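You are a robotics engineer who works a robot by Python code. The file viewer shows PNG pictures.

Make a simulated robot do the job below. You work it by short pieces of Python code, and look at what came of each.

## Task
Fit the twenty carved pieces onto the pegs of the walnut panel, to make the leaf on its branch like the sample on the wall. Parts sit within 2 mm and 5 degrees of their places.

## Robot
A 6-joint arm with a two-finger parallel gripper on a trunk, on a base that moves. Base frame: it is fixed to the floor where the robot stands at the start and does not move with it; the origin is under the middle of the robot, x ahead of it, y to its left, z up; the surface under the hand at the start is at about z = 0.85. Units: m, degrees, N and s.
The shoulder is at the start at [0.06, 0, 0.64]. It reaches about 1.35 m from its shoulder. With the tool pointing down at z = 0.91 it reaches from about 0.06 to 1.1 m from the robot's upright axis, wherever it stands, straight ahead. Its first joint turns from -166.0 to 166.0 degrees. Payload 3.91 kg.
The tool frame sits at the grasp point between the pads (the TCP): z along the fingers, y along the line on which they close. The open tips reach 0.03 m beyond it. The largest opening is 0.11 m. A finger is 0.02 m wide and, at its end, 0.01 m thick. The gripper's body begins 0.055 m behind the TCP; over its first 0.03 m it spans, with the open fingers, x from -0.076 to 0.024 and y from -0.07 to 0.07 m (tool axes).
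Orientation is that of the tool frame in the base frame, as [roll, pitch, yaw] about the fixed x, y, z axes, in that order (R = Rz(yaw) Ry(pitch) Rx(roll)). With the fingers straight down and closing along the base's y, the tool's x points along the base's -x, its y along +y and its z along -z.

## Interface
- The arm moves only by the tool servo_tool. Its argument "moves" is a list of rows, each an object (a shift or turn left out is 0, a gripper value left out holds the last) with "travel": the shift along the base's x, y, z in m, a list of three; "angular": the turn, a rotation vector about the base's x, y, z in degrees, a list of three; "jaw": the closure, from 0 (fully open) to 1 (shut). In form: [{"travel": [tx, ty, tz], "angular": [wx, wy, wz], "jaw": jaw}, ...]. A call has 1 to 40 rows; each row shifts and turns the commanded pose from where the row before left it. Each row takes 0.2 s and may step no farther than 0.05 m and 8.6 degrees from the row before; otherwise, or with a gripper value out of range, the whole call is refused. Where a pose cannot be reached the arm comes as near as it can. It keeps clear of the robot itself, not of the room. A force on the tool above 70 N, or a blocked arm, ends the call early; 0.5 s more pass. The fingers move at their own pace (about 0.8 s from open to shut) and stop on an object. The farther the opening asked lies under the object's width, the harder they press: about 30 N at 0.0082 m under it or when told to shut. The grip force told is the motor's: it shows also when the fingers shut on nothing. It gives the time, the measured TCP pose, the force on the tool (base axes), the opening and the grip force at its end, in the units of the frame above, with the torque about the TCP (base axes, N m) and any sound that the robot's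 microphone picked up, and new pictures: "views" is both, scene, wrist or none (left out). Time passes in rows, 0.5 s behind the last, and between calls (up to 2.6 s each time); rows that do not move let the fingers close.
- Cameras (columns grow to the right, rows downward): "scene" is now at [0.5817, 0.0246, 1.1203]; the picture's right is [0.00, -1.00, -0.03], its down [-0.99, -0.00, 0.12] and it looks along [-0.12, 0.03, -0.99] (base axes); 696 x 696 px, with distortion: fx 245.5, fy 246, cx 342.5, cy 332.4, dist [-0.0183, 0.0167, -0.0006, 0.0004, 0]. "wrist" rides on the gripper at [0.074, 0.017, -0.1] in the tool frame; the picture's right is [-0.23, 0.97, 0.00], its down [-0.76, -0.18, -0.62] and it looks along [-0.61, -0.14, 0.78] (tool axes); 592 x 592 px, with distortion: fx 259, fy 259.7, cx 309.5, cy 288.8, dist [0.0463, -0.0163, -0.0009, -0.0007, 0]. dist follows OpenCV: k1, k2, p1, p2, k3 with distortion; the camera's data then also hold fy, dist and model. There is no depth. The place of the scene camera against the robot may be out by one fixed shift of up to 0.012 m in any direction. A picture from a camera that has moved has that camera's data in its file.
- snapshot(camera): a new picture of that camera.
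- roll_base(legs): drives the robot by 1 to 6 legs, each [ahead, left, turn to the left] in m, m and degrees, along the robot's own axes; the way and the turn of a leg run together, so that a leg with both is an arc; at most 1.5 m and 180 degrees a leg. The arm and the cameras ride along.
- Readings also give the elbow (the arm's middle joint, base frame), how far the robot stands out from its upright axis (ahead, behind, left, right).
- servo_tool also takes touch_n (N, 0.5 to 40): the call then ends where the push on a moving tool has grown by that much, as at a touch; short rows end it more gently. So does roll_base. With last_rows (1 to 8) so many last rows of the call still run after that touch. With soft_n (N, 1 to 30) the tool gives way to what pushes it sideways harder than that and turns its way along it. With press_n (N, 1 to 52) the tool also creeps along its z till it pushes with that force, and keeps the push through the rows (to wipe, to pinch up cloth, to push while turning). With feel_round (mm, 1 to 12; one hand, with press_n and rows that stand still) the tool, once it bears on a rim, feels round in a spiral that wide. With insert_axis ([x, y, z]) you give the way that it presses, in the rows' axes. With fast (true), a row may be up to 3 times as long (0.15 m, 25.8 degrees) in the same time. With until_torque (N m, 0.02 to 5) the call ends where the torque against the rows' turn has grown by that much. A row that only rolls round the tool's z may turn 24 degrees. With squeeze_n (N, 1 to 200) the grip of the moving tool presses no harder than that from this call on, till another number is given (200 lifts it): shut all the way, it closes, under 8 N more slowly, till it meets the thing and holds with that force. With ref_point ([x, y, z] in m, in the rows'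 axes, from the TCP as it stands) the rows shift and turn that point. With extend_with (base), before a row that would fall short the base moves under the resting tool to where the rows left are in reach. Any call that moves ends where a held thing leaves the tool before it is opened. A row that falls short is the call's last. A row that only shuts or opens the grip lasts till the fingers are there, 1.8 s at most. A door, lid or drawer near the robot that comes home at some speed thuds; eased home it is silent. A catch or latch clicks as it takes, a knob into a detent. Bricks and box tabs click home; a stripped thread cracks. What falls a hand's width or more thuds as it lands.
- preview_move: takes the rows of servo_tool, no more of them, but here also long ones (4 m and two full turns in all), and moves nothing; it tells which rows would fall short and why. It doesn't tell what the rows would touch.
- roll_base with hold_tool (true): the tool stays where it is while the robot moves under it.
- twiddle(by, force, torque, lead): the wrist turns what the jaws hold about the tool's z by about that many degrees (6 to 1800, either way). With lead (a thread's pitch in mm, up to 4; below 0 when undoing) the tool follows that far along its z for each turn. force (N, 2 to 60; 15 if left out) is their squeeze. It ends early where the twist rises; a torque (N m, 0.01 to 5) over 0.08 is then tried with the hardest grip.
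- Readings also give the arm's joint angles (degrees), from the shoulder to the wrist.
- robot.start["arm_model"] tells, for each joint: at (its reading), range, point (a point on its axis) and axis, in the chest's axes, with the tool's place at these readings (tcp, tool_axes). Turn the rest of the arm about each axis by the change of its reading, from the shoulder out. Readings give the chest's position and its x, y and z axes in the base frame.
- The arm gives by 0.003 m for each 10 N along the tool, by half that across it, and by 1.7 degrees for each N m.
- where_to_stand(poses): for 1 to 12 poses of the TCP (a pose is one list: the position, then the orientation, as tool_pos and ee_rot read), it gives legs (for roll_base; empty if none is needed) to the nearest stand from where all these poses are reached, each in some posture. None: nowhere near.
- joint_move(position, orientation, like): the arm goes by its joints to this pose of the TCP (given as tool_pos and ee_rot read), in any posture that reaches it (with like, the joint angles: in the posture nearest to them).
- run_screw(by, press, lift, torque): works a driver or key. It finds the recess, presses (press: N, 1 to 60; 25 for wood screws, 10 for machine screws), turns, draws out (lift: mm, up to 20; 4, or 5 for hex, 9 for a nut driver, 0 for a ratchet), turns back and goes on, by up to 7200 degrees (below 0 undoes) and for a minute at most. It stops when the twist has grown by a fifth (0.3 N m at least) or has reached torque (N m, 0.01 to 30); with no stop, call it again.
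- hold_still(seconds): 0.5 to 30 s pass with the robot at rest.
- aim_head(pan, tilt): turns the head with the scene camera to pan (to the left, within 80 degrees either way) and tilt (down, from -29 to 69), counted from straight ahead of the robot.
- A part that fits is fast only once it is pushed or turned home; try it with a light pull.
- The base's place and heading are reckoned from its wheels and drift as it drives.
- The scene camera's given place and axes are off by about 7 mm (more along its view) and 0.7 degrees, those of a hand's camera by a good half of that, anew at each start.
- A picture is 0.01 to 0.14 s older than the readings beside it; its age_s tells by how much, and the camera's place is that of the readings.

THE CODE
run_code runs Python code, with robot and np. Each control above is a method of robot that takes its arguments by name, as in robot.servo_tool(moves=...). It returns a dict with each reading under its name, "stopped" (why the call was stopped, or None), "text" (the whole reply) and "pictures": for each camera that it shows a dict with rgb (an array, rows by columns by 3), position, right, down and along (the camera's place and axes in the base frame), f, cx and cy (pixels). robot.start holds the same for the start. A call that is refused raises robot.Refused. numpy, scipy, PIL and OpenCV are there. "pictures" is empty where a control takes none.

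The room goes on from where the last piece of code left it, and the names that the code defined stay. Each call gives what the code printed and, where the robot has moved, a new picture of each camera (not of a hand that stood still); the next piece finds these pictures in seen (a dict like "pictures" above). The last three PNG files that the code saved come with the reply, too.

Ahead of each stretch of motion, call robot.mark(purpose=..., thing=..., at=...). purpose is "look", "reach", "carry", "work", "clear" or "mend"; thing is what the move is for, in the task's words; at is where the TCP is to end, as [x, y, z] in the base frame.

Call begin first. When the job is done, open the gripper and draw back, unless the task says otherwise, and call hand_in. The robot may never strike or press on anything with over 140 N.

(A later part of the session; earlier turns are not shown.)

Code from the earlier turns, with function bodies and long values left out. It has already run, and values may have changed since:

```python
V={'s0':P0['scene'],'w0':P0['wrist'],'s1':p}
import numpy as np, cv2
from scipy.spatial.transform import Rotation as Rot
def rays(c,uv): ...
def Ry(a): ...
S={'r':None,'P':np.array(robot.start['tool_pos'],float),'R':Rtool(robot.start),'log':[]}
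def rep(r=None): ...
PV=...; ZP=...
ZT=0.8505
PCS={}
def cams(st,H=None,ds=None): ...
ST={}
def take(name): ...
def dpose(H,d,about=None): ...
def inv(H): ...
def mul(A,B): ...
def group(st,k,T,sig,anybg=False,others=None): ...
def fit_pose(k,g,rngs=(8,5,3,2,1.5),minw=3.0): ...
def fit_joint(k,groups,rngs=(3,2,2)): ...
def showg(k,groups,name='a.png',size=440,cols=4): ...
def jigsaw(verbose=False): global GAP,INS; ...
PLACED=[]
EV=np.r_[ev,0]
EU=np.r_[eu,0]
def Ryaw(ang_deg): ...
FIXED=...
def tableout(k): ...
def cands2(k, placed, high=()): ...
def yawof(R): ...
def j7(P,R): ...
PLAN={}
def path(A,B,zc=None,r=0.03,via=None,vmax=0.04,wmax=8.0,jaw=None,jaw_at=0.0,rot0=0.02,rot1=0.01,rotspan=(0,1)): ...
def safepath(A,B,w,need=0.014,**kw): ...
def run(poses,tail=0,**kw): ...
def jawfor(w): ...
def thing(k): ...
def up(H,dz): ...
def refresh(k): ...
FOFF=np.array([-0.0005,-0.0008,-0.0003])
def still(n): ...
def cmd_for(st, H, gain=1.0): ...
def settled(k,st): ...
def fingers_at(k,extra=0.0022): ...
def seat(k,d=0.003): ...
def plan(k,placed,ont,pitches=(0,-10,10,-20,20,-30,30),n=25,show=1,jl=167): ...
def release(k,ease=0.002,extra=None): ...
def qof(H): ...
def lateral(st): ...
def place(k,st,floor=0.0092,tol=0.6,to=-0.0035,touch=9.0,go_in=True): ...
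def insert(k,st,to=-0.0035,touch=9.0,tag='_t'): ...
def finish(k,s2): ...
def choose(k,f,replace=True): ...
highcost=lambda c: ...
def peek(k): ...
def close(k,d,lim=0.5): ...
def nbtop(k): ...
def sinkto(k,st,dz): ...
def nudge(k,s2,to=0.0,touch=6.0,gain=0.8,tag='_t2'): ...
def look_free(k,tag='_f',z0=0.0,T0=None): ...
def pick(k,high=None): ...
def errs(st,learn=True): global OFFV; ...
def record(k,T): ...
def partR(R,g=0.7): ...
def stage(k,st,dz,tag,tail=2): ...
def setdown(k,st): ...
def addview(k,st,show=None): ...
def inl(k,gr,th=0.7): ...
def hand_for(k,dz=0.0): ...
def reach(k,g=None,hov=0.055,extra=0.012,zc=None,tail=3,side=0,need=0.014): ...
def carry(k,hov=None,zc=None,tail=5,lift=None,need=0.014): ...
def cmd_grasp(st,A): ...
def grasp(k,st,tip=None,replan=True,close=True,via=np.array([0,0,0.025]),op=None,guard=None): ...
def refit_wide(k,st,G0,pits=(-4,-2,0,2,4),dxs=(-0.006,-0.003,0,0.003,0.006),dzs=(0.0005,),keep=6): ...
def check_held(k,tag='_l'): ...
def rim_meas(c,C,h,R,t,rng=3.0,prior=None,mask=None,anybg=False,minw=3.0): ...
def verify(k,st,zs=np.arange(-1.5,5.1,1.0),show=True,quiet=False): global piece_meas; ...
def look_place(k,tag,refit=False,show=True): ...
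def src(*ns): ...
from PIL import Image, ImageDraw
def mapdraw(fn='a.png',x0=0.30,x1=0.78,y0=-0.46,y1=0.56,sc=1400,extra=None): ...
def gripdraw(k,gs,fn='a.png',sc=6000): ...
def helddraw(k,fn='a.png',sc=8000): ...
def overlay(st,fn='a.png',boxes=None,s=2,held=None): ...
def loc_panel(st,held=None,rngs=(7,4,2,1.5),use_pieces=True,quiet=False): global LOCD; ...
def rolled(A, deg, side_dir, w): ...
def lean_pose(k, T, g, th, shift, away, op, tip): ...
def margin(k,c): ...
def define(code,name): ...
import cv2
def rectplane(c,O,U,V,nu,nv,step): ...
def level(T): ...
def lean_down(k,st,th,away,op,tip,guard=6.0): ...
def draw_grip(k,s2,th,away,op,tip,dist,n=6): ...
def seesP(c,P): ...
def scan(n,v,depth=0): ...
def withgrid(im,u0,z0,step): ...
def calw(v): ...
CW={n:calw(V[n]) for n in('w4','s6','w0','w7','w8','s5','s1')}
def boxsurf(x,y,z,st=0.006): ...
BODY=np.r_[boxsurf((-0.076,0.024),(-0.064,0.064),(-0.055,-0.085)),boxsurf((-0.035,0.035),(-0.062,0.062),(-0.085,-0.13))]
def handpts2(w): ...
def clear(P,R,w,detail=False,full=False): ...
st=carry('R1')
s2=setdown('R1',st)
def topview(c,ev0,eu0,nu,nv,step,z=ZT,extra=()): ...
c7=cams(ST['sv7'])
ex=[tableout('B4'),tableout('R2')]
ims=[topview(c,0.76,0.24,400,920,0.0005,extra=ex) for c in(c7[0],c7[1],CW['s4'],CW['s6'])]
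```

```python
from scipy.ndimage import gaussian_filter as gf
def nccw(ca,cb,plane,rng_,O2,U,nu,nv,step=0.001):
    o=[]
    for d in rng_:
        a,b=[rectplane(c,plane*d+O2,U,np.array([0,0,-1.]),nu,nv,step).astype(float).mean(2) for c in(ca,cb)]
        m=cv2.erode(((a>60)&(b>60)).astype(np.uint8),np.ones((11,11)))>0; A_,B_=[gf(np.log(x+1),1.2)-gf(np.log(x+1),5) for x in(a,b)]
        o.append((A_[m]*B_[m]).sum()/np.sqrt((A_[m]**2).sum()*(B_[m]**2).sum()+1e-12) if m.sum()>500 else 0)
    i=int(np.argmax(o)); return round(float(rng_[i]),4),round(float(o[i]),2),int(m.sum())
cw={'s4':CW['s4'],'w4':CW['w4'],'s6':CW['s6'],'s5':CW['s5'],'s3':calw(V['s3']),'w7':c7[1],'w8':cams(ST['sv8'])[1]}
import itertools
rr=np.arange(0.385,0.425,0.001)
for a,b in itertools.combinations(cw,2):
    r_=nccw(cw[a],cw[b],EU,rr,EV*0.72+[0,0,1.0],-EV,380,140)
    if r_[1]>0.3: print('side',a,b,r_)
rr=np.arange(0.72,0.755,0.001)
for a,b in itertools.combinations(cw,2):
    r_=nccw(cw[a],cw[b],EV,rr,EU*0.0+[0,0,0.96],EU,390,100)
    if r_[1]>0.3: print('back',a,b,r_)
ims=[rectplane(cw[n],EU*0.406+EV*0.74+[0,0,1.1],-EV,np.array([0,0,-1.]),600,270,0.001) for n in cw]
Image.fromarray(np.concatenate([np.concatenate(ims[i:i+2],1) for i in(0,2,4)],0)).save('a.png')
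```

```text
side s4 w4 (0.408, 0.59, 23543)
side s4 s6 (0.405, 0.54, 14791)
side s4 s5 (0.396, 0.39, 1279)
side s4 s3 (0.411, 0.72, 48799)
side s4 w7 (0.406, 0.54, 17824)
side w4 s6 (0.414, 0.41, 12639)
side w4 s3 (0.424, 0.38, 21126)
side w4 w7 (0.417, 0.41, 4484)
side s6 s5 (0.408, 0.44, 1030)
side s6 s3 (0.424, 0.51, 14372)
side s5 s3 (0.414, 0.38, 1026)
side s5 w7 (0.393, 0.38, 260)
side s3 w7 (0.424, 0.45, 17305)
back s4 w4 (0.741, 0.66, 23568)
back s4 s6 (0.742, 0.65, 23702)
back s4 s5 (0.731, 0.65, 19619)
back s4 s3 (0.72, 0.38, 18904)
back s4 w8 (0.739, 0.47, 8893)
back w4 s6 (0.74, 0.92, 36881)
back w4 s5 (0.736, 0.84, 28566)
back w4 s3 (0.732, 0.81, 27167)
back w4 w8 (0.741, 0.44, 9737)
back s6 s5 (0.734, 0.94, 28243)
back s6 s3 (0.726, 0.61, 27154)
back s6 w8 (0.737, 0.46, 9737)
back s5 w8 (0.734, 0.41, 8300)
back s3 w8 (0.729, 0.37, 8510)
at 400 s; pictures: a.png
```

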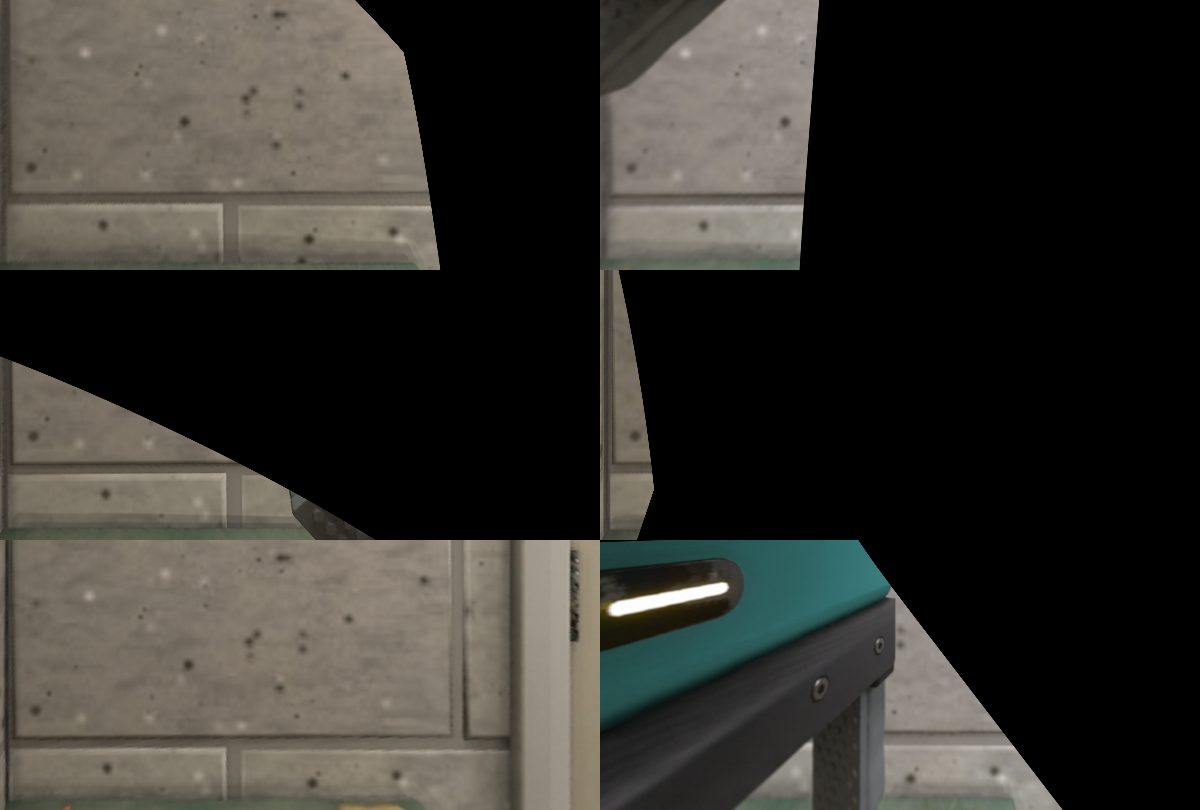

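```python
def wallpts(k,T=None):
    p=PCS[k]; T=T or (p['t'],p['R']); C=p['C']; h=p['h']; zs=np.linspace(0,1,14)
    return np.concatenate([np.c_[C,h*z] for z in zs])@T[1].T+T[0]
def fcorners(w): return np.array([[x,s*(w/2+y),0.03] for x in(-.01,.01) for y in(0,.01) for s in(-1,1)])+FOFF
def tilt_grip(k,T,yaw,roll,pitch,s,away,floor=0.0005,zb=ZT):
    R0=Ryaw(yaw); n=R0[:,1]*np.sign(R0[:,1]@away); ax=np.cross([0,0,1.],n); R=Rot.from_rotvec(ax*np.radians(roll)).as_matrix()@R0@Ry(pitch)
    W=wallpts(k,T); cen=W.mean(0); tipc=np.r_[cen[:2]+s*R0[:2,0],zb+0.007]; P=tipc-R@(FOFF+[0,0,0.03]); w=0.022
    for it in range(6):
        P[2]+=zb+floor-((fcorners(w)@R.T+P)[:,2].min()); Q=(W-P)@R-FOFF; m=(np.abs(Q[:,0])<0.0098)&(Q[:,2]<0.03)
        if m.sum()<10: return None
        Qm=Q[m]; hi,lo=Qm[:,1].max(),Qm[:,1].min(); w=hi-lo; P=P+R[:,1]*(hi+lo)/2
    sg=-np.sign(R[:,1]@away); yw=Qm[:,1]*sg; far=Qm[yw>yw.max()-0.0004]; near=Qm[yw<yw.min()+0.0004]
    full=(Q[np.abs(Q[:,0])<0.0098,1]*sg).max()-yw.max()
    return dict(A=(P,R),w=w,ov=(0.03-far[:,2]).max(),miss=full,xf=(far[:,0].min(),far[:,0].max()),xn=(near[:,0].min(),near[:,0].max()),zb=zb)
def fing_panel(A,op):
    X=np.concatenate([boxsurf((-.01,.01),(s*op/2,s*(op/2+0.0105)),(0.03,0.005),0.003) for s in(-1,1)]+[boxsurf((-.01,.01),(s*op/2,s*(op/2+0.018)),(0.005,-0.01),0.004) for s in(-1,1)])+FOFF; Q=X@A[1].T+A[0]; q=np.c_[Q@EV,Q@EU,Q[:,2]]; o=[]
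    for f in FIXED:
        lo=np.array([(f@EV[:2]).min(),(f@EU[:2]).min(),0.8]); hi=np.array([(f@EV[:2]).max(),(f@EU[:2]).max(),ZP if f is FIXED[0] else ZT+0.012]); d=np.maximum(lo-q,q-hi)
        o.append((np.linalg.norm(np.maximum(d,0),axis=1)+np.minimum(d.max(1),0)).min())
    return min(o)
k='B4'; p=PCS[k]; T=(p['t'],p['R'])
for yaw in(-9,-4.5,0,5,171,175.5,180):
  for roll in(14,17,20):
    r=tilt_grip(k,T,yaw,roll,0,0.0,-EU); op=r['w']+0.006; c=clear(*r['A'],op,full=True)
    print(yaw,roll,'w %.1f ov %.1f miss %.1f'%(r['w']*1e3,r['ov']*1e3,r['miss']*1e3),np.round(np.r_[r['xf'],r['xn']]*1e3),'side',c['side'],'panel %.1f'%(fing_panel(r['A'],op)*1e3),'j7 %d'%j7(*r['A']))
```

```text
-9 14 w 24.8 ov 3.2 miss 0.0 [ 7.  9. -9.  5.] side (-0.0031, [-0.076, -0.064, -0.055]) panel 4.0 j7 -38
-9 17 w 24.6 ov 1.5 miss 0.0 [ 7.  9. -9.  5.] side (0.0021, [-0.076, -0.064, -0.055]) panel 3.2 j7 -37
-9 20 w 23.3 ov 0.0 miss 1.3 [ 4.  4. -9.  5.] side (0.0083, [-0.076, -0.064, -0.055]) panel 2.2 j7 -35
-4.5 14 w 24.1 ov 3.3 miss 0.0 [ 8.  9. -2.  9.] side (0.003, [0.024, -0.064, -0.055]) panel 4.1 j7 -43
-4.5 17 w 23.9 ov 1.6 miss 0.0 [ 8.  9. -2.  9.] side (0.0082, [0.024, -0.064, -0.055]) panel 3.2 j7 -41
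-4.5 20 w 22.9 ov 0.3 miss 1.0 [-9.  5. -2.  9.] side (0.0142, [0.024, -0.064, -0.055]) panel 2.2 j7 -40
0 14 w 24.0 ov 3.4 miss 0.0 [-8.  9.  1.  9.] side (0.0017, [0.024, -0.064, -0.055]) panel 3.5 j7 -47
0 17 w 23.8 ov 1.7 miss 0.0 [-8.  9.  1.  9.] side (0.0069, [0.024, -0.064, -0.055]) panel 2.9 j7 -46
0 20 w 23.2 ov 0.1 miss 0.6 [-5.  6.  1.  9.] side (0.0127, [0.024, -0.064, -0.055]) panel 2.1 j7 -45
5 14 w 25.6 ov 3.1 miss 0.0 [-9. -7.  3.  8.] side (-0.0001, [0.024, -0.064, -0.055]) panel 2.3 j7 -53
5 17 w 25.3 ov 1.3 miss 0.0 [-9. -7.  3.  8.] side (0.0051, [0.024, -0.064, -0.055]) panel 1.7 j7 -52
5 20 w 23.1 ov 0.2 miss 2.2 [-1.  6.  3.  8.] side (0.0116, [0.024, -0.064, -0.055]) panel 0.9 j7 -51
171 14 w 24.8 ov 3.2 miss 0.0 [-9. -7. -5.  9.] side (-0.0007, [0.024, 0.064, -0.055]) panel 4.0 j7 141
171 17 w 24.6 ov 1.5 miss 0.0 [-9. -7. -5.  9.] side (0.0046, [0.024, 0.064, -0.055]) panel 3.2 j7 142
171 20 w 23.3 ov 0.0 miss 1.3 [-4. -4. -5.  9.] side (0.0108, [0.024, 0.064, -0.055]) panel 2.2 j7 144
175.5 14 w 24.1 ov 3.3 miss 0.0 [-9. -8. -9.  2.] side (0.0014, [-0.076, 0.064, -0.055]) panel 4.1 j7 136
175.5 17 w 23.9 ov 1.6 miss 0.0 [-9. -8. -9.  2.] side (0.0066, [-0.076, 0.064, -0.055]) panel 3.2 j7 137
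175.5 20 w 22.9 ov 0.3 miss 1.0 [-5.  9. -9.  2.] side (0.0127, [-0.076, 0.064, -0.055]) panel 2.2 j7 139
180 14 w 24.0 ov 3.4 miss 0.0 [-9.  8. -9. -1.] side (-0.0039, [-0.076, 0.064, -0.055]) panel 3.5 j7 132
180 17 w 23.8 ov 1.7 miss 0.0 [-9.  8. -9. -1.] side (0.0013, [-0.076, 0.064, -0.055]) panel 2.9 j7 133
180 20 w 23.2 ov 0.1 miss 0.6 [-6.  5. -9. -1.] side (0.0072, [-0.076, 0.064, -0.055]) panel 2.1 j7 134
at 400 s; pictures: none, as the robot has not moved
```

```python
s_=ST['B1_h']; c=cams(s_)[1]; H=s_['H']
def totool(px,xp):
    d=rays(c,np.array([px],float))[0]; o=H[1].T@(c['position']-H[0]); d=H[1].T@d; t=(xp-o[0])/d[0]; return (o+t*d).round(4)
print(H[1].T@(c['position']-H[0]))
for px in((77,364),(11,443),(545,286),(591,322),(575,312),(578,315),(90,362),(130,349)): print(px,totool(px,0.0235),totool(px,0.012))
im=Image.fromarray((np.clip(c['rgb']/255.,0,1)**0.6*255).astype(np.uint8))
a=im.crop((0,230,240,470)).resize((840,840),Image.LANCZOS); b=im.crop((392,180,592,420)).resize((700,840),Image.LANCZOS)
Image.fromarray(np.concatenate([np.array(a),np.array(b)],1)).save('a.png')
```

```text
[ 0.0646  0.0172 -0.0977]
(77, 364) [ 0.0235 -0.0525 -0.0578] [ 0.012  -0.072  -0.0467]
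(11, 443) [ 0.0235 -0.053  -0.0759] [ 0.012  -0.0726 -0.0698]
(545, 286) [ 0.0235  0.0534 -0.058 ] [ 0.012   0.0635 -0.0468]
(591, 322) [ 0.0235  0.054  -0.0675] [ 0.012   0.0643 -0.0591]
(575, 312) [ 0.0235  0.0534 -0.0651] [ 0.012   0.0636 -0.0559]
(578, 315) [ 0.0235  0.0534 -0.0658] [ 0.012   0.0635 -0.0568]
(90, 362) [ 0.0235 -0.0488 -0.0579] [ 0.012  -0.0672 -0.0468]
(130, 349) [ 0.0235 -0.039  -0.0558] [ 0.012  -0.0547 -0.0441]
at 400 s; pictures: a.png
```

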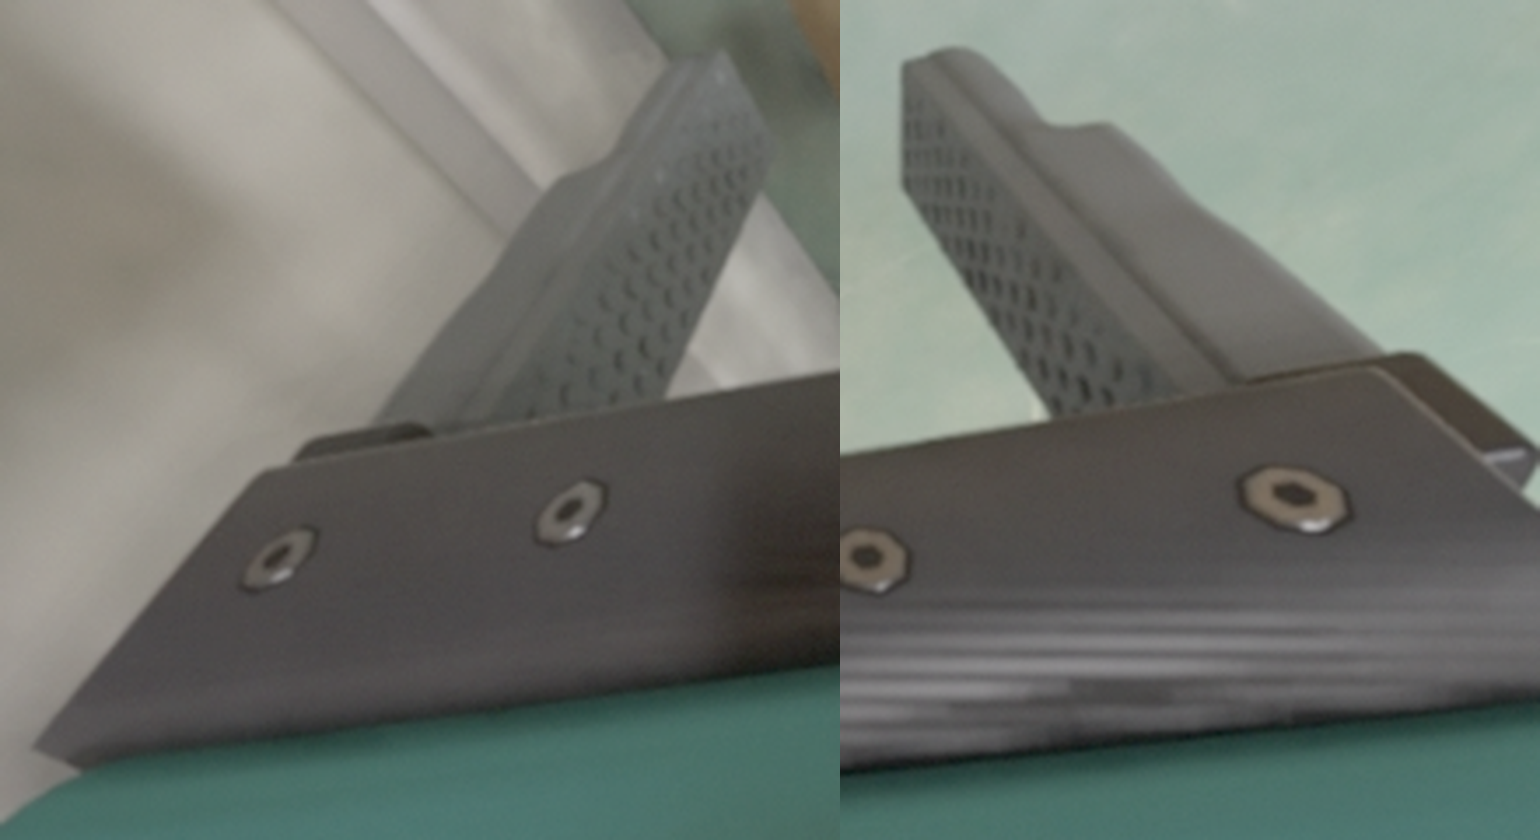

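```python
k='B4'; p=PCS[k]; T=(p['t'],p['R']); r=tilt_grip(k,T,-4.0,14,0,0.0,-EU)
g=dict(cands2(k,PLACED)[0],flip=0,pitch=0); g['w']=r['w']; g['Gfix']=mul(inv(T),r['A']); PLAN[k]=g
print(clear(*up((r['A'][0]-EU*0.012,r['A'][1]),0.045),0.03,True),robot.preview_move.__name__ if hasattr(robot.preview_move,'__name__') else '')
OFFV=np.array([-0.001,-0.0045,0.0])
st=reach(k,extra=0.006,side=-EU*0.013,hov=0.045); errs(st); rep(); stB4h=st
```

```text
(0.015, 'side') call
reach B4 22 rows (0.02, 'side') 147
seen off by [ 1.2  1.5 -0.7] [ 0.05 -0.06 -0.09] [0.17, 0.17] [108, 121]
shape res 0.13 h [11.9 13.1 14.4]
B4 moved [-0.06  0.14  0.09] sd [0.05 0.08 0.14] res 0.13 h 13.1
inset 0.86 gap 1.62
   H-cmd [-2.2 -3.  -1.2] OFFV [-1.4 -4.  -0.4]
t 405.2 pos [0.3631, -0.3698, 0.9289] rot [-166.0, 0.1, 175.6] F [1.6, -0.3, 0.2] T [0.0, -0.02, 0.01] w 0.0303 g 0.0 stop None
at 405 s; pictures: scene, wrist, a.png
```

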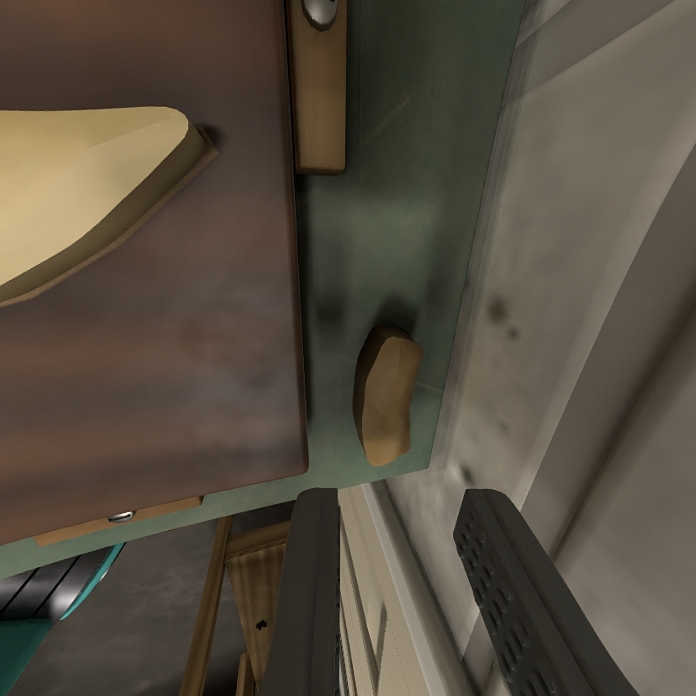

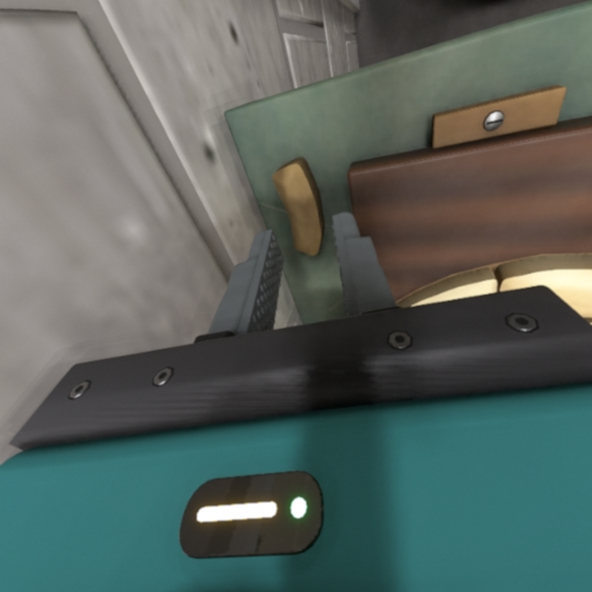

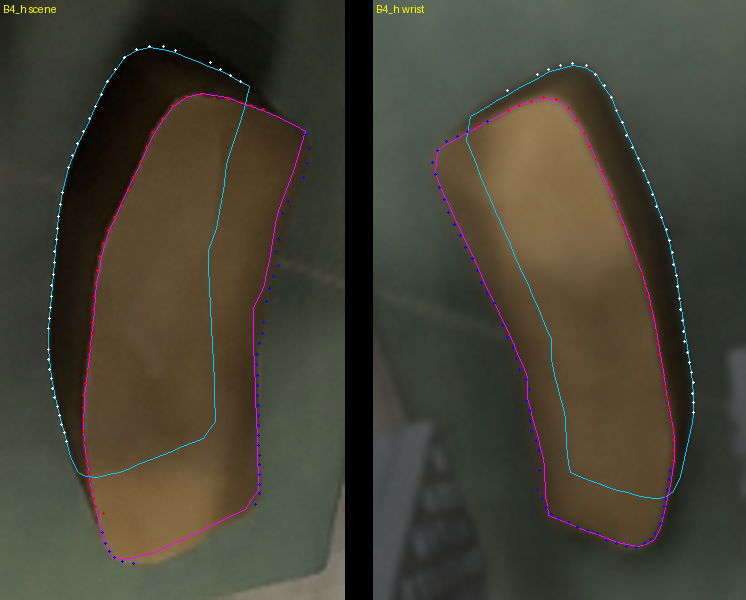

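```python
k='B4'; p=PCS[k]; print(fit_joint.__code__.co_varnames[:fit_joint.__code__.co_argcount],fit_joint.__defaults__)
oldg=p['groups'][:-1]; p['groups']=[p['groups'][-1]]
from scipy.ndimage import gaussian_filter1d as gf1
p['C']=gf1(p['C'],1.2,axis=0,mode='wrap'); p['h']=np.full(len(p['h']),np.median(p['h']))
for i in range(3): e=fit_joint(k,p['groups'],rngs=(4,3,2))
print(e,np.percentile(p['h'],[0,50,100])); showg(k,[p['groups'][0]],size=700); jigsaw([k]); jigsaw([k])
mapdraw('b.png',0.56,0.625,-0.155,-0.07,10000,extra=[(PV,(0,0,255))])
cs_=cams(st)
print('wall',nccw(cs_[0],cs_[1],EU,np.arange(0.395,0.42,0.0005),EV*0.46+[0,0,0.925],-EV,260,140,0.0005))
ims=[rectplane(c,EU*0.408+EV*0.5+[0,0,0.96],-EV,np.array([0,0,-1.]),440,260,0.0005) for c in cs_]; Image.fromarray(np.concatenate(ims,0)).save('c.png')
print(st['gr']['T'][0],p['groups'][0]['T'][0],p['t'])
```

```text
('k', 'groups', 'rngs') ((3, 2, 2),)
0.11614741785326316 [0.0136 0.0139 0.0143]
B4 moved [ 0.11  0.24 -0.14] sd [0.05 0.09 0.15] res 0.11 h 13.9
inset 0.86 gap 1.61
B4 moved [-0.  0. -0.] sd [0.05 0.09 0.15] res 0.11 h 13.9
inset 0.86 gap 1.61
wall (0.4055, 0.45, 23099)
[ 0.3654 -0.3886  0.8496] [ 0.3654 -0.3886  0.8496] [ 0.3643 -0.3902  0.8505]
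at 405 s; pictures: a.png, b.png, c.png
```

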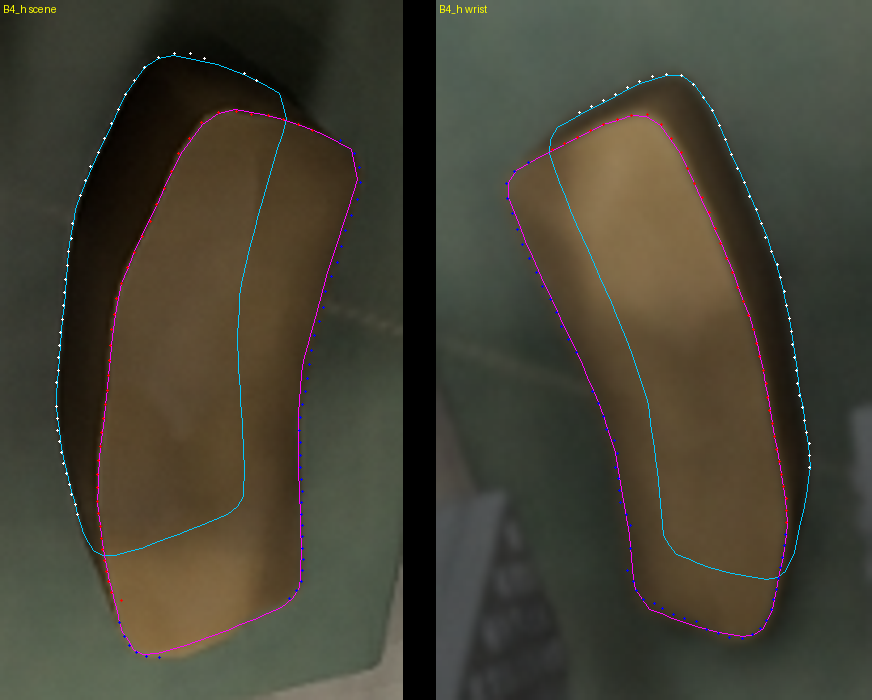

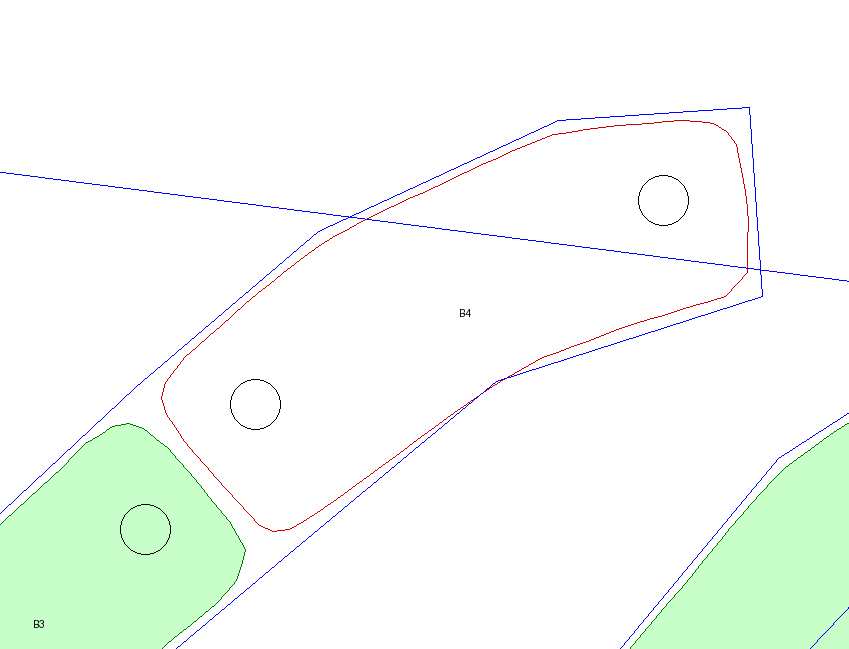

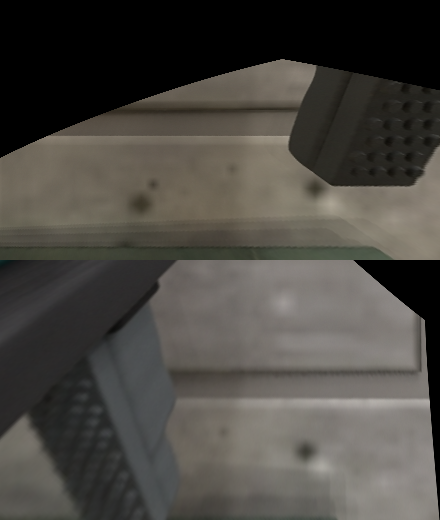

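```python
def tilt_down(k,st,yaw,roll,pitch,s,away,op,above=0.0025,guard=5.0):
    T=level(st['gr']['T']); r=tilt_grip(k,T,yaw,roll,pitch,s,away,zb=T[0][2]); A=r['A']; g=PLAN[k]; g['G']=mul(inv(T),A); g['op']=op
    print('w %.1f ov %.1f'%(r['w']*1e3,r['ov']*1e3),np.round(np.r_[r['xf'],r['xn']]*1e3),'panel %.1f'%(fing_panel(mul((PCS[k]['t'],PCS[k]['R']),g['G']),op)*1e3),clear(*A,op,full=True))
    A1=(A[0]-A[1][:,2]*above,A[1]); Cm=cmd_grasp(st,A1)
    ps_=path((S['P'],S['R']),Cm,via=[Cm[0]-Cm[1][:,2]*0.028],r=0.008,vmax=0.012,rot0=0,rot1=0.02,rotspan=(0,0.5),jaw=jawfor(op) if abs(op-S['r']['grip_width'])>0.003 else None)
    robot.mark(purpose='reach',thing=thing(k),at=[float(v) for v in A[0]])
    r=run(ps_+[(Cm[0],Cm[1],None)],touch_n=guard); rep()
    s2=take(k+'_o'); gr=group(s2,k,mul(s2['H'],mul(inv(A1),T)),[.003,.003,.002,.01,.01,.03]); fit_pose(k,gr); s2['gr']=gr; showg(k,[gr],size=600)
    A2=mul(level(gr['T']),g['G']); d=A2[1].T@(s2['H'][0]-A2[0]); s2['d']=s2['H'][0]-A2[0]
    print('hand off its grip (tool axes, mm)',(d*1e3).round(1),'lowest fingertip %.1f'%(((fcorners(S['r']['grip_width'])@s2['H'][1].T+s2['H'][0])[:,2].min()-gr['T'][0][2])*1e3),gr['e']); return s2
s2=tilt_down('B4',st,-4.0,14,0,0.0,-EU,0.030)
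```

```text
w 23.7 ov 5.4 [ 8. 10. -2.  9.] panel 4.0 {'back': (0.219, [-0.085, 0.0, -0.13]), 'side': (0.0044, [0.024, -0.064, -0.055]), 'sample': (0.1973, [-0.085, 0.0, -0.13])}
t 407.4 pos [0.3626, -0.3824, 0.8864] rot [-166.0, 0.0, 176.1] F [-0.6, -0.4, -0.6] T [-0.02, 0.0, 0.01] w 0.0303 g 0.1 stop None
hand off its grip (tool axes, mm) [-0.4  1.2 -3.2] lowest fingertip 2.6 [0.31, 0.18]
at 407 s; pictures: scene, wrist, a.png
```

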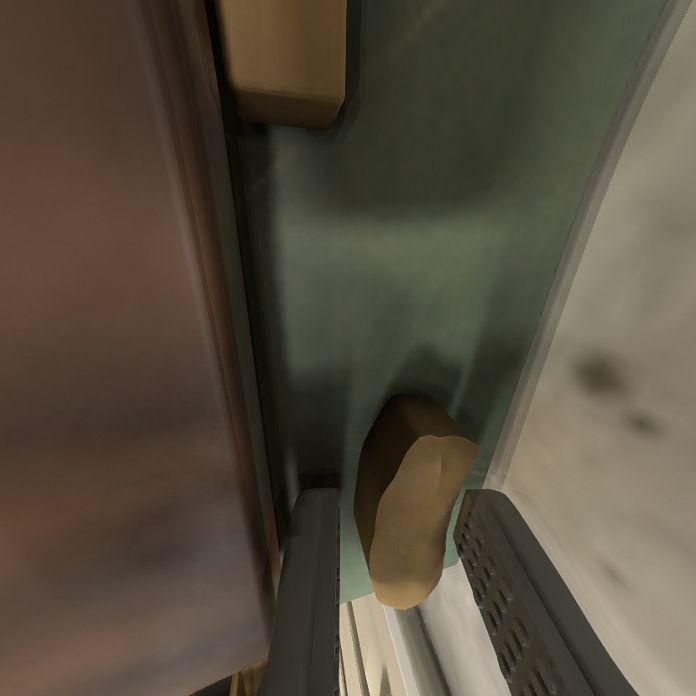

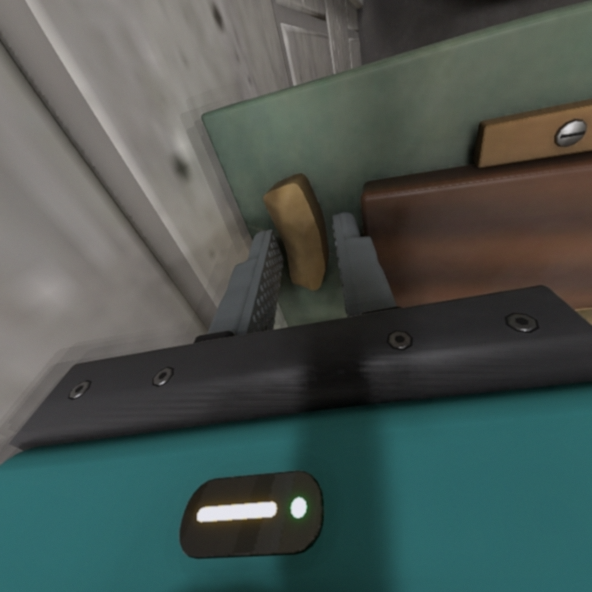

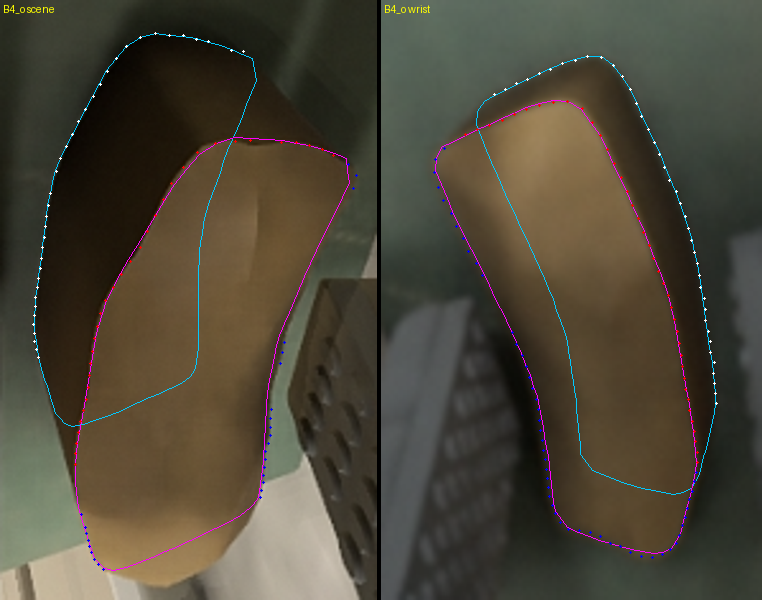

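```python
def tilt_close(k,dz):
    P=S['P']-[0,0,dz]; run([(P,S['R'],None),(P,S['R'],None),(P,S['R'],1.0)]); rep()
    s3=take(k+'_g'); G=PLAN[k]['G']; H=s3['H']; out=[]; T0=mul(H,inv(G)); piv=H[0]+H[1]@[0,0,0.028]
    base=group(s3,k,T0,[.003,.003,.002,.05,.05,.05])
    for a in(0,5,10,14):
        for sg in((1,-1) if a else(1,)):
            T=dpose(T0,np.r_[0,0,0,H[1][:,0]*np.radians(a*sg)],about=piv); gr=dict(base,T=T,T0=T); fit_pose(k,gr); out.append((inl(k,gr),a*sg,gr))
    out.sort(key=lambda o:-o[0]); print([(int(o[0]),o[1]) for o in out]); gr=out[0][2]; s3['gr']=gr; showg(k,[gr],size=600); PCS[k]['G']=mul(inv(H),gr['T'])
    Gm=PCS[k]['G']; print('piece z %.4f tilt'%gr['T'][0][2],np.degrees(gr['T'][1][:2,2]).round(1),'up axis in tool',np.degrees(Gm[1][:2,2]).round(1),gr['e'])
    W=wallpts(k,Gm)-FOFF; m=np.abs(W[:,0])<0.0098; y=W[m,1]; print('grip depth at +y, -y side (mm):',[round(float((0.03-W[m][s*y>0.004][:,2]).max()*1e3),1) for s in(1,-1)]); return s3
s3=tilt_close('B4',0.0027)
```

```text
t 408.4 pos [0.3646, -0.3818, 0.8836] rot [-166.1, -0.1, 176.1] F [-0.3, 0.3, -0.1] T [-0.03, 0.02, 0.02] w 0.0202 g 29.8 stop None
[(75, 14), (66, 10), (64, 0), (63, 5), (47, -5), (46, -10), (26, -14)]
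piece z 0.8523 tilt [ 0.9 13. ] up axis in tool [ 0.1 -0.8] [0.59, 0.22]
grip depth at +y, -y side (mm): [11.8, 11.2]
at 408 s; pictures: scene, wrist, a.png
```

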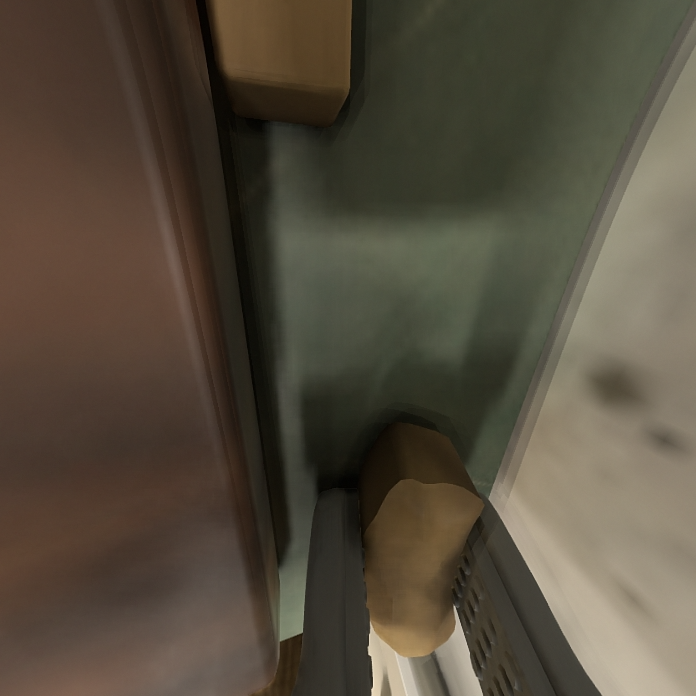

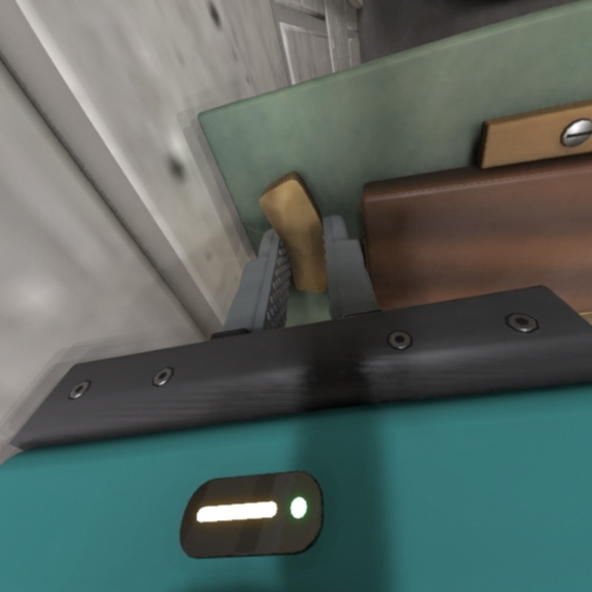

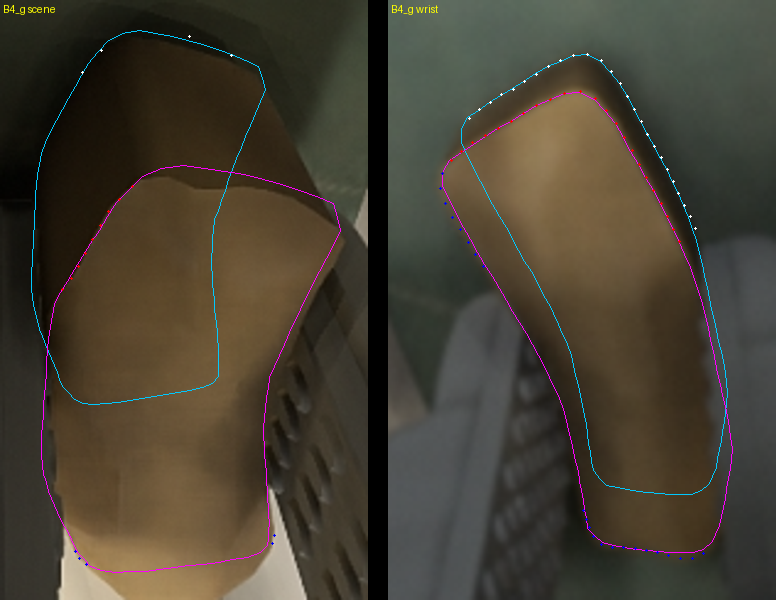

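```python
k='B4'; p=PCS[k]; p['groups'].append(s2['gr']); print(fit_joint(k,p['groups'],rngs=(3,2,2))); jigsaw([k])
print(yawof(hand_for(k)[1]),clear(*hand_for(k),0.021,True),clear(*hand_for(k,0.05),0.021,True),j7(*hand_for(k))); fingers_at(k)
OFFV=np.array([-0.0005,-0.0035,-0.0005]); z=-S['R'][:,2]
st=carry(k,lift=[z*0.008,z*0.022,z*0.04-EU*0.004,z*0.052-EU*0.02],need=0.012)
overlay(st,'b.png',[(150,250,550,696),(150,80,450,330)],s=2)
```

```text
0.1255050003929129
B4 moved [ 0.11 -0.01  0.01] sd [0.05 0.08 0.13] res 0.09 h 13.8
inset 0.86 gap 1.61
-64.75966302452284 (0.0, 'sample') (-0.003, 'sample') 52.428539354204105
finger room: peg 15 147.4 mm {}
lift ((0.01, 'side'), 43)
carry B4 11 rows (-0.002, 'sample') 53
t 412.5 pos [0.5982, -0.1164, 0.9232] rot [-179.9, 0.0, 115.1] F [-0.4, -0.3, -0.3] T [-0.02, 0.02, 0.0] w 0.0199 g 30.3 stop None
loc B4_p d [ 0.   0.   0.  -1.4 -3.2  5.1] sd [0.07 0.11 0.12] ds [-0.17 -0.09  0.01] [(34, 0.09), (4, 0.08), (539, 0.45)]
   hand-read [ 0.08 -0.3   0.66]
89 [0.19, 0.31] shift (tool) [1.  0.1 0.9] turn (tool) [ 0.3  0.5 -0.3]
88 [0.23, 0.32] shift (tool) [0.9 0.1 0.9] turn (tool) [ 0.3  0.2 -0.4]
87 [0.35, 0.32] shift (tool) [0.8 0.1 1. ] turn (tool) [ 0.3 -0.  -0.4]
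 in hand moved [-0.32  0.87 -0.97] [0.1 0.5 0.4] [0.25, 0.3] | holes off pegs [[1.13, 2.12, 22.01], [1.47, 2.28, 21.98]]
   H-cmd [ 1. -2. -0.] OFFV [ 0.  -3.  -0.3]
at 413 s; pictures: scene, wrist, a.png, b.png
```

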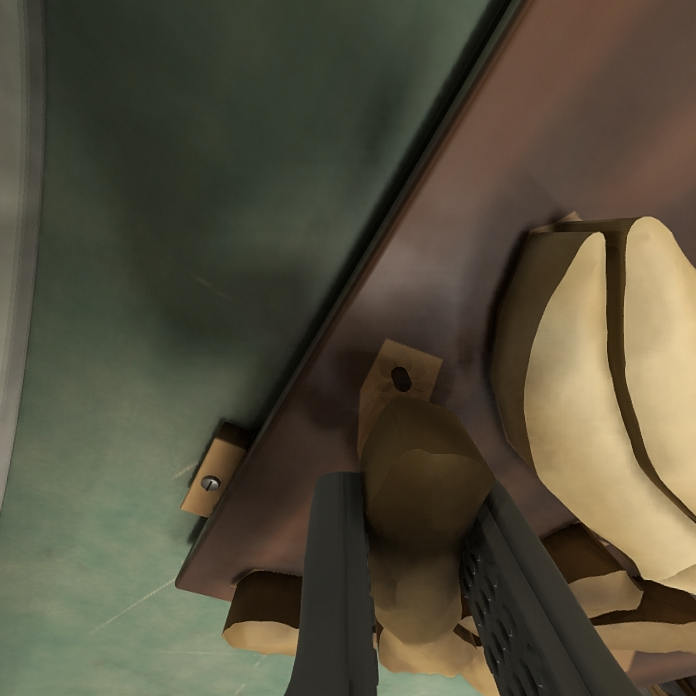

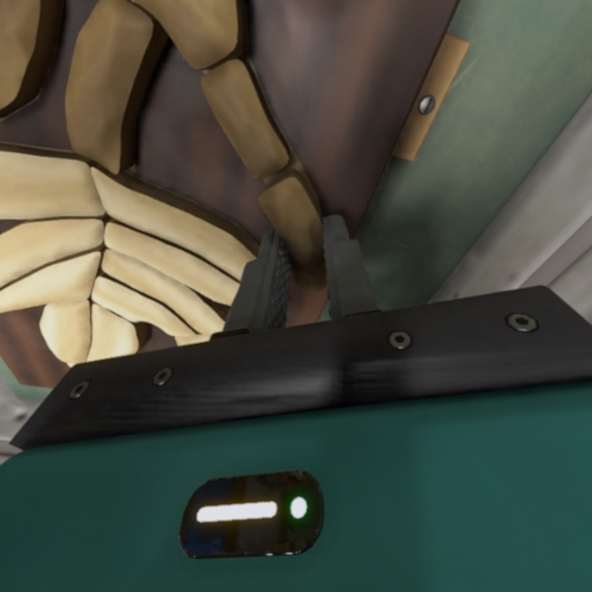

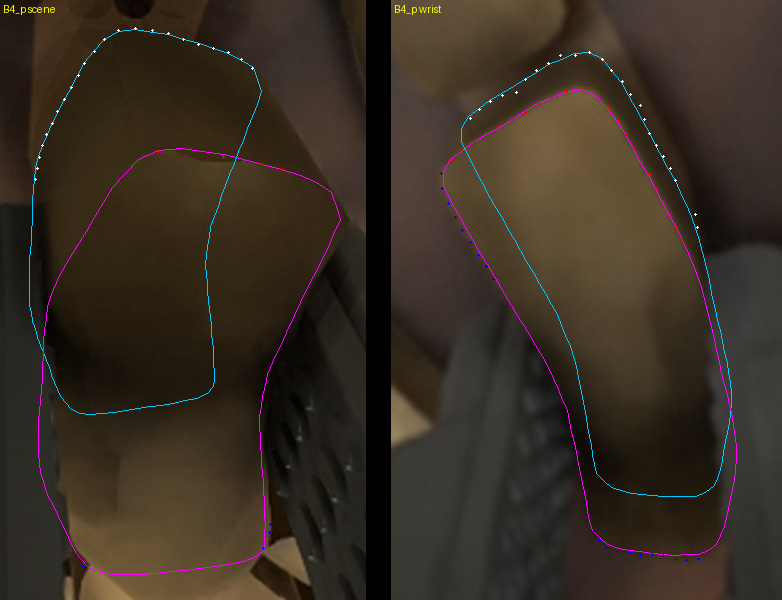

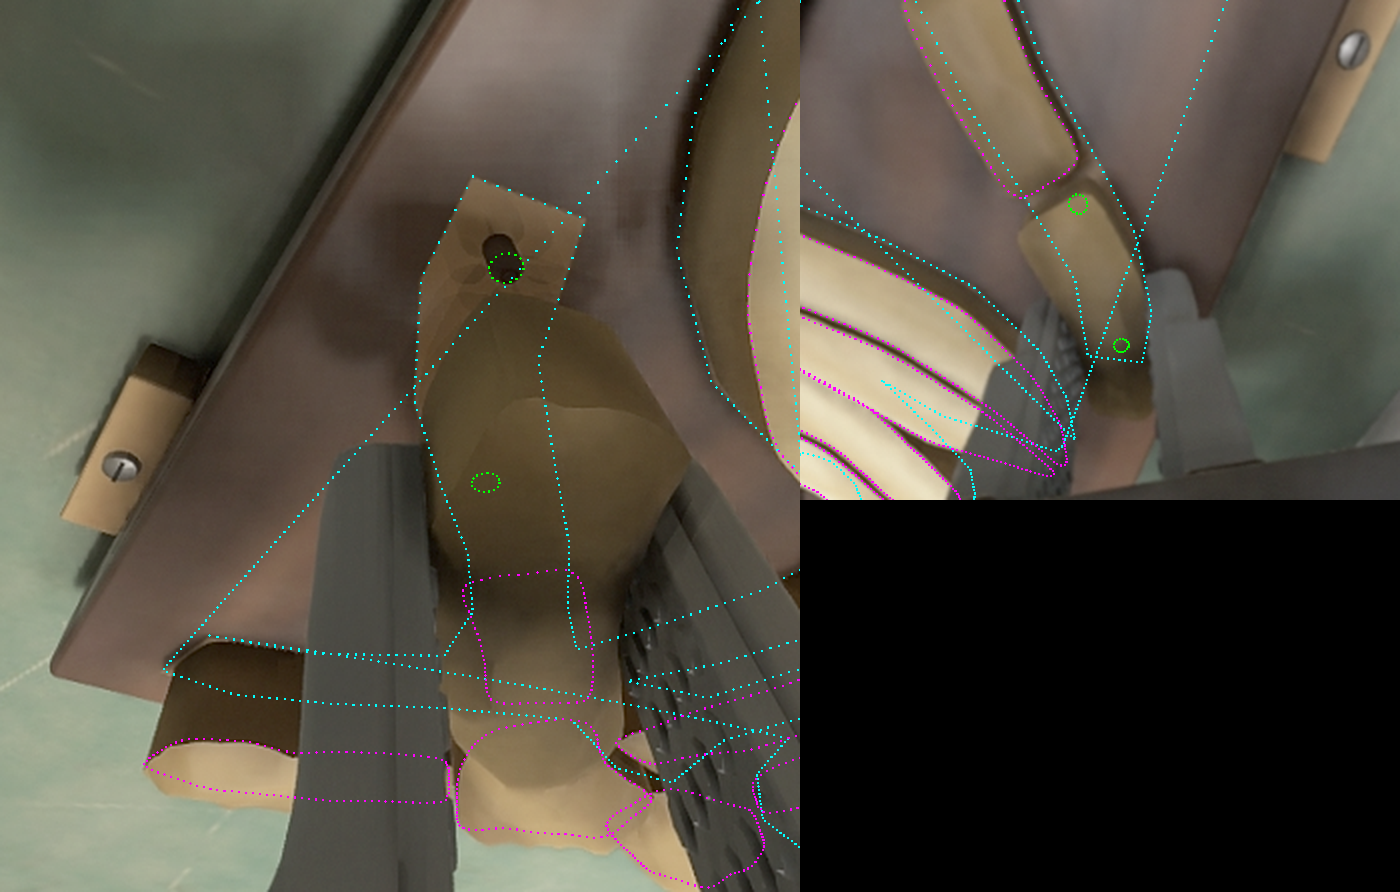

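```python
print(clear(*st['H'],0.021,full=True)); print(clear(*hand_for(k),0.021,full=True))
_BODY=BODY
BODY=np.r_[boxsurf((-0.024,0.024),(-0.058,0.058),(-0.055,-0.085)),boxsurf((-0.076,-0.024),(-0.035,0.035),(-0.055,-0.085)),boxsurf((-0.035,0.035),(-0.062,0.062),(-0.085,-0.13))]
print(clear(*st['H'],0.021,full=True)); print(clear(*hand_for(k),0.021,full=True))
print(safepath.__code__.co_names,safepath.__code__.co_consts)
```

```text
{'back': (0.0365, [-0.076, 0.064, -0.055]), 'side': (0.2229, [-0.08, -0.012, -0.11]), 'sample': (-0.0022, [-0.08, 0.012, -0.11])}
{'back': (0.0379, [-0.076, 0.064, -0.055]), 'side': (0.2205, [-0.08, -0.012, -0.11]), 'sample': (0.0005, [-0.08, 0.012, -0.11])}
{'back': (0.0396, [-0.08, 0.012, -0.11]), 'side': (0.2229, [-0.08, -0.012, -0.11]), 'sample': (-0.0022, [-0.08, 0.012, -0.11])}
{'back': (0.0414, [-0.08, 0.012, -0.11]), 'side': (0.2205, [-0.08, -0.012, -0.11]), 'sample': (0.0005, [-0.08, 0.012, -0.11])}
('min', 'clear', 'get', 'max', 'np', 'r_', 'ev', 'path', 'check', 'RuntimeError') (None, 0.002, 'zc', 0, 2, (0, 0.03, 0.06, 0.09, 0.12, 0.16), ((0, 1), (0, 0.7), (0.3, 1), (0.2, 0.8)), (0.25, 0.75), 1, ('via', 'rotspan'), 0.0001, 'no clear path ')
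at 413 s; pictures: none, as the robot has not moved
```

```python
s2=setdown('B4',st)
```

```text
loc B4_q d [ 0.   0.  -0.  -1.  -1.3  3.9] sd [0.08 0.1  0.11] ds [-0.16 -0.09 -0.  ] [(32, 0.1), (3, 0.04), (499, 0.53)]
   hand-read [ 0.46 -0.72  0.99]
 in hand moved [ 0.02 -0.    0.02] [-0.1  0.1 -0. ] [0.16, 0.19] | holes off pegs [[1.1, -1.03, 18.55], [1.01, -1.08, 18.39]]
loc B4_r d [-0.  -0.  -0.  -3.2  2.9  2.6] sd [0.07 0.08 0.11] ds [-0.12 -0.06  0.02] [(26, 0.13), (1, 0.12), (392, 0.52)]
   hand-read [-0.13 -1.22  0.31]
 in hand moved [0.04 0.03 0.1 ] [-0.1  0.1  0. ] [0.31, 0.28] | holes off pegs [[-1.9, 0.26, 9.12], [-2.03, 0.2, 8.94]]
loc B4_r2 d [ 0.   0.  -0.  -1.8  3.4  3.4] sd [0.07 0.09 0.12] ds [-0.11 -0.04  0.02] [(24, 0.14), (2, 0.24), (356, 0.49)]
   hand-read [ 0.55 -0.45 -0.07]
 in hand moved [0.1  0.04 0.14] [-0. -0.  0.] [0.36, 0.26] | holes off pegs [[0.6, -0.28, 8.61], [0.49, -0.33, 8.78]]
t 418.8 F [1.3, -0.8, 1.0] T [0.01, 0.01, 0.0] stopped in row 10: the force on the tool changed by as much  
loc B4_t d [ 0.  -0.  -0.  -0.   6.1  2.8] sd [0.09 0.1  0.15] ds [-0.06 -0.07  0.01] [(10, 0.23), (323, 0.46)]
   hand-read [ 0.36 -1.32  0.21]
 in hand moved [0.18 0.03 0.17] [-0.1  0.3  0.5] [0.36, 0.28] | holes off pegs [[0.36, 0.37, -0.39], [0.25, 0.32, -0.37]]
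 piece itself: [[0.36, 0.28, -0.18], [0.61, 0.41, -0.21]] tilt [ 0. -0.]
at 419 s; pictures: scene, wrist, a.png
```

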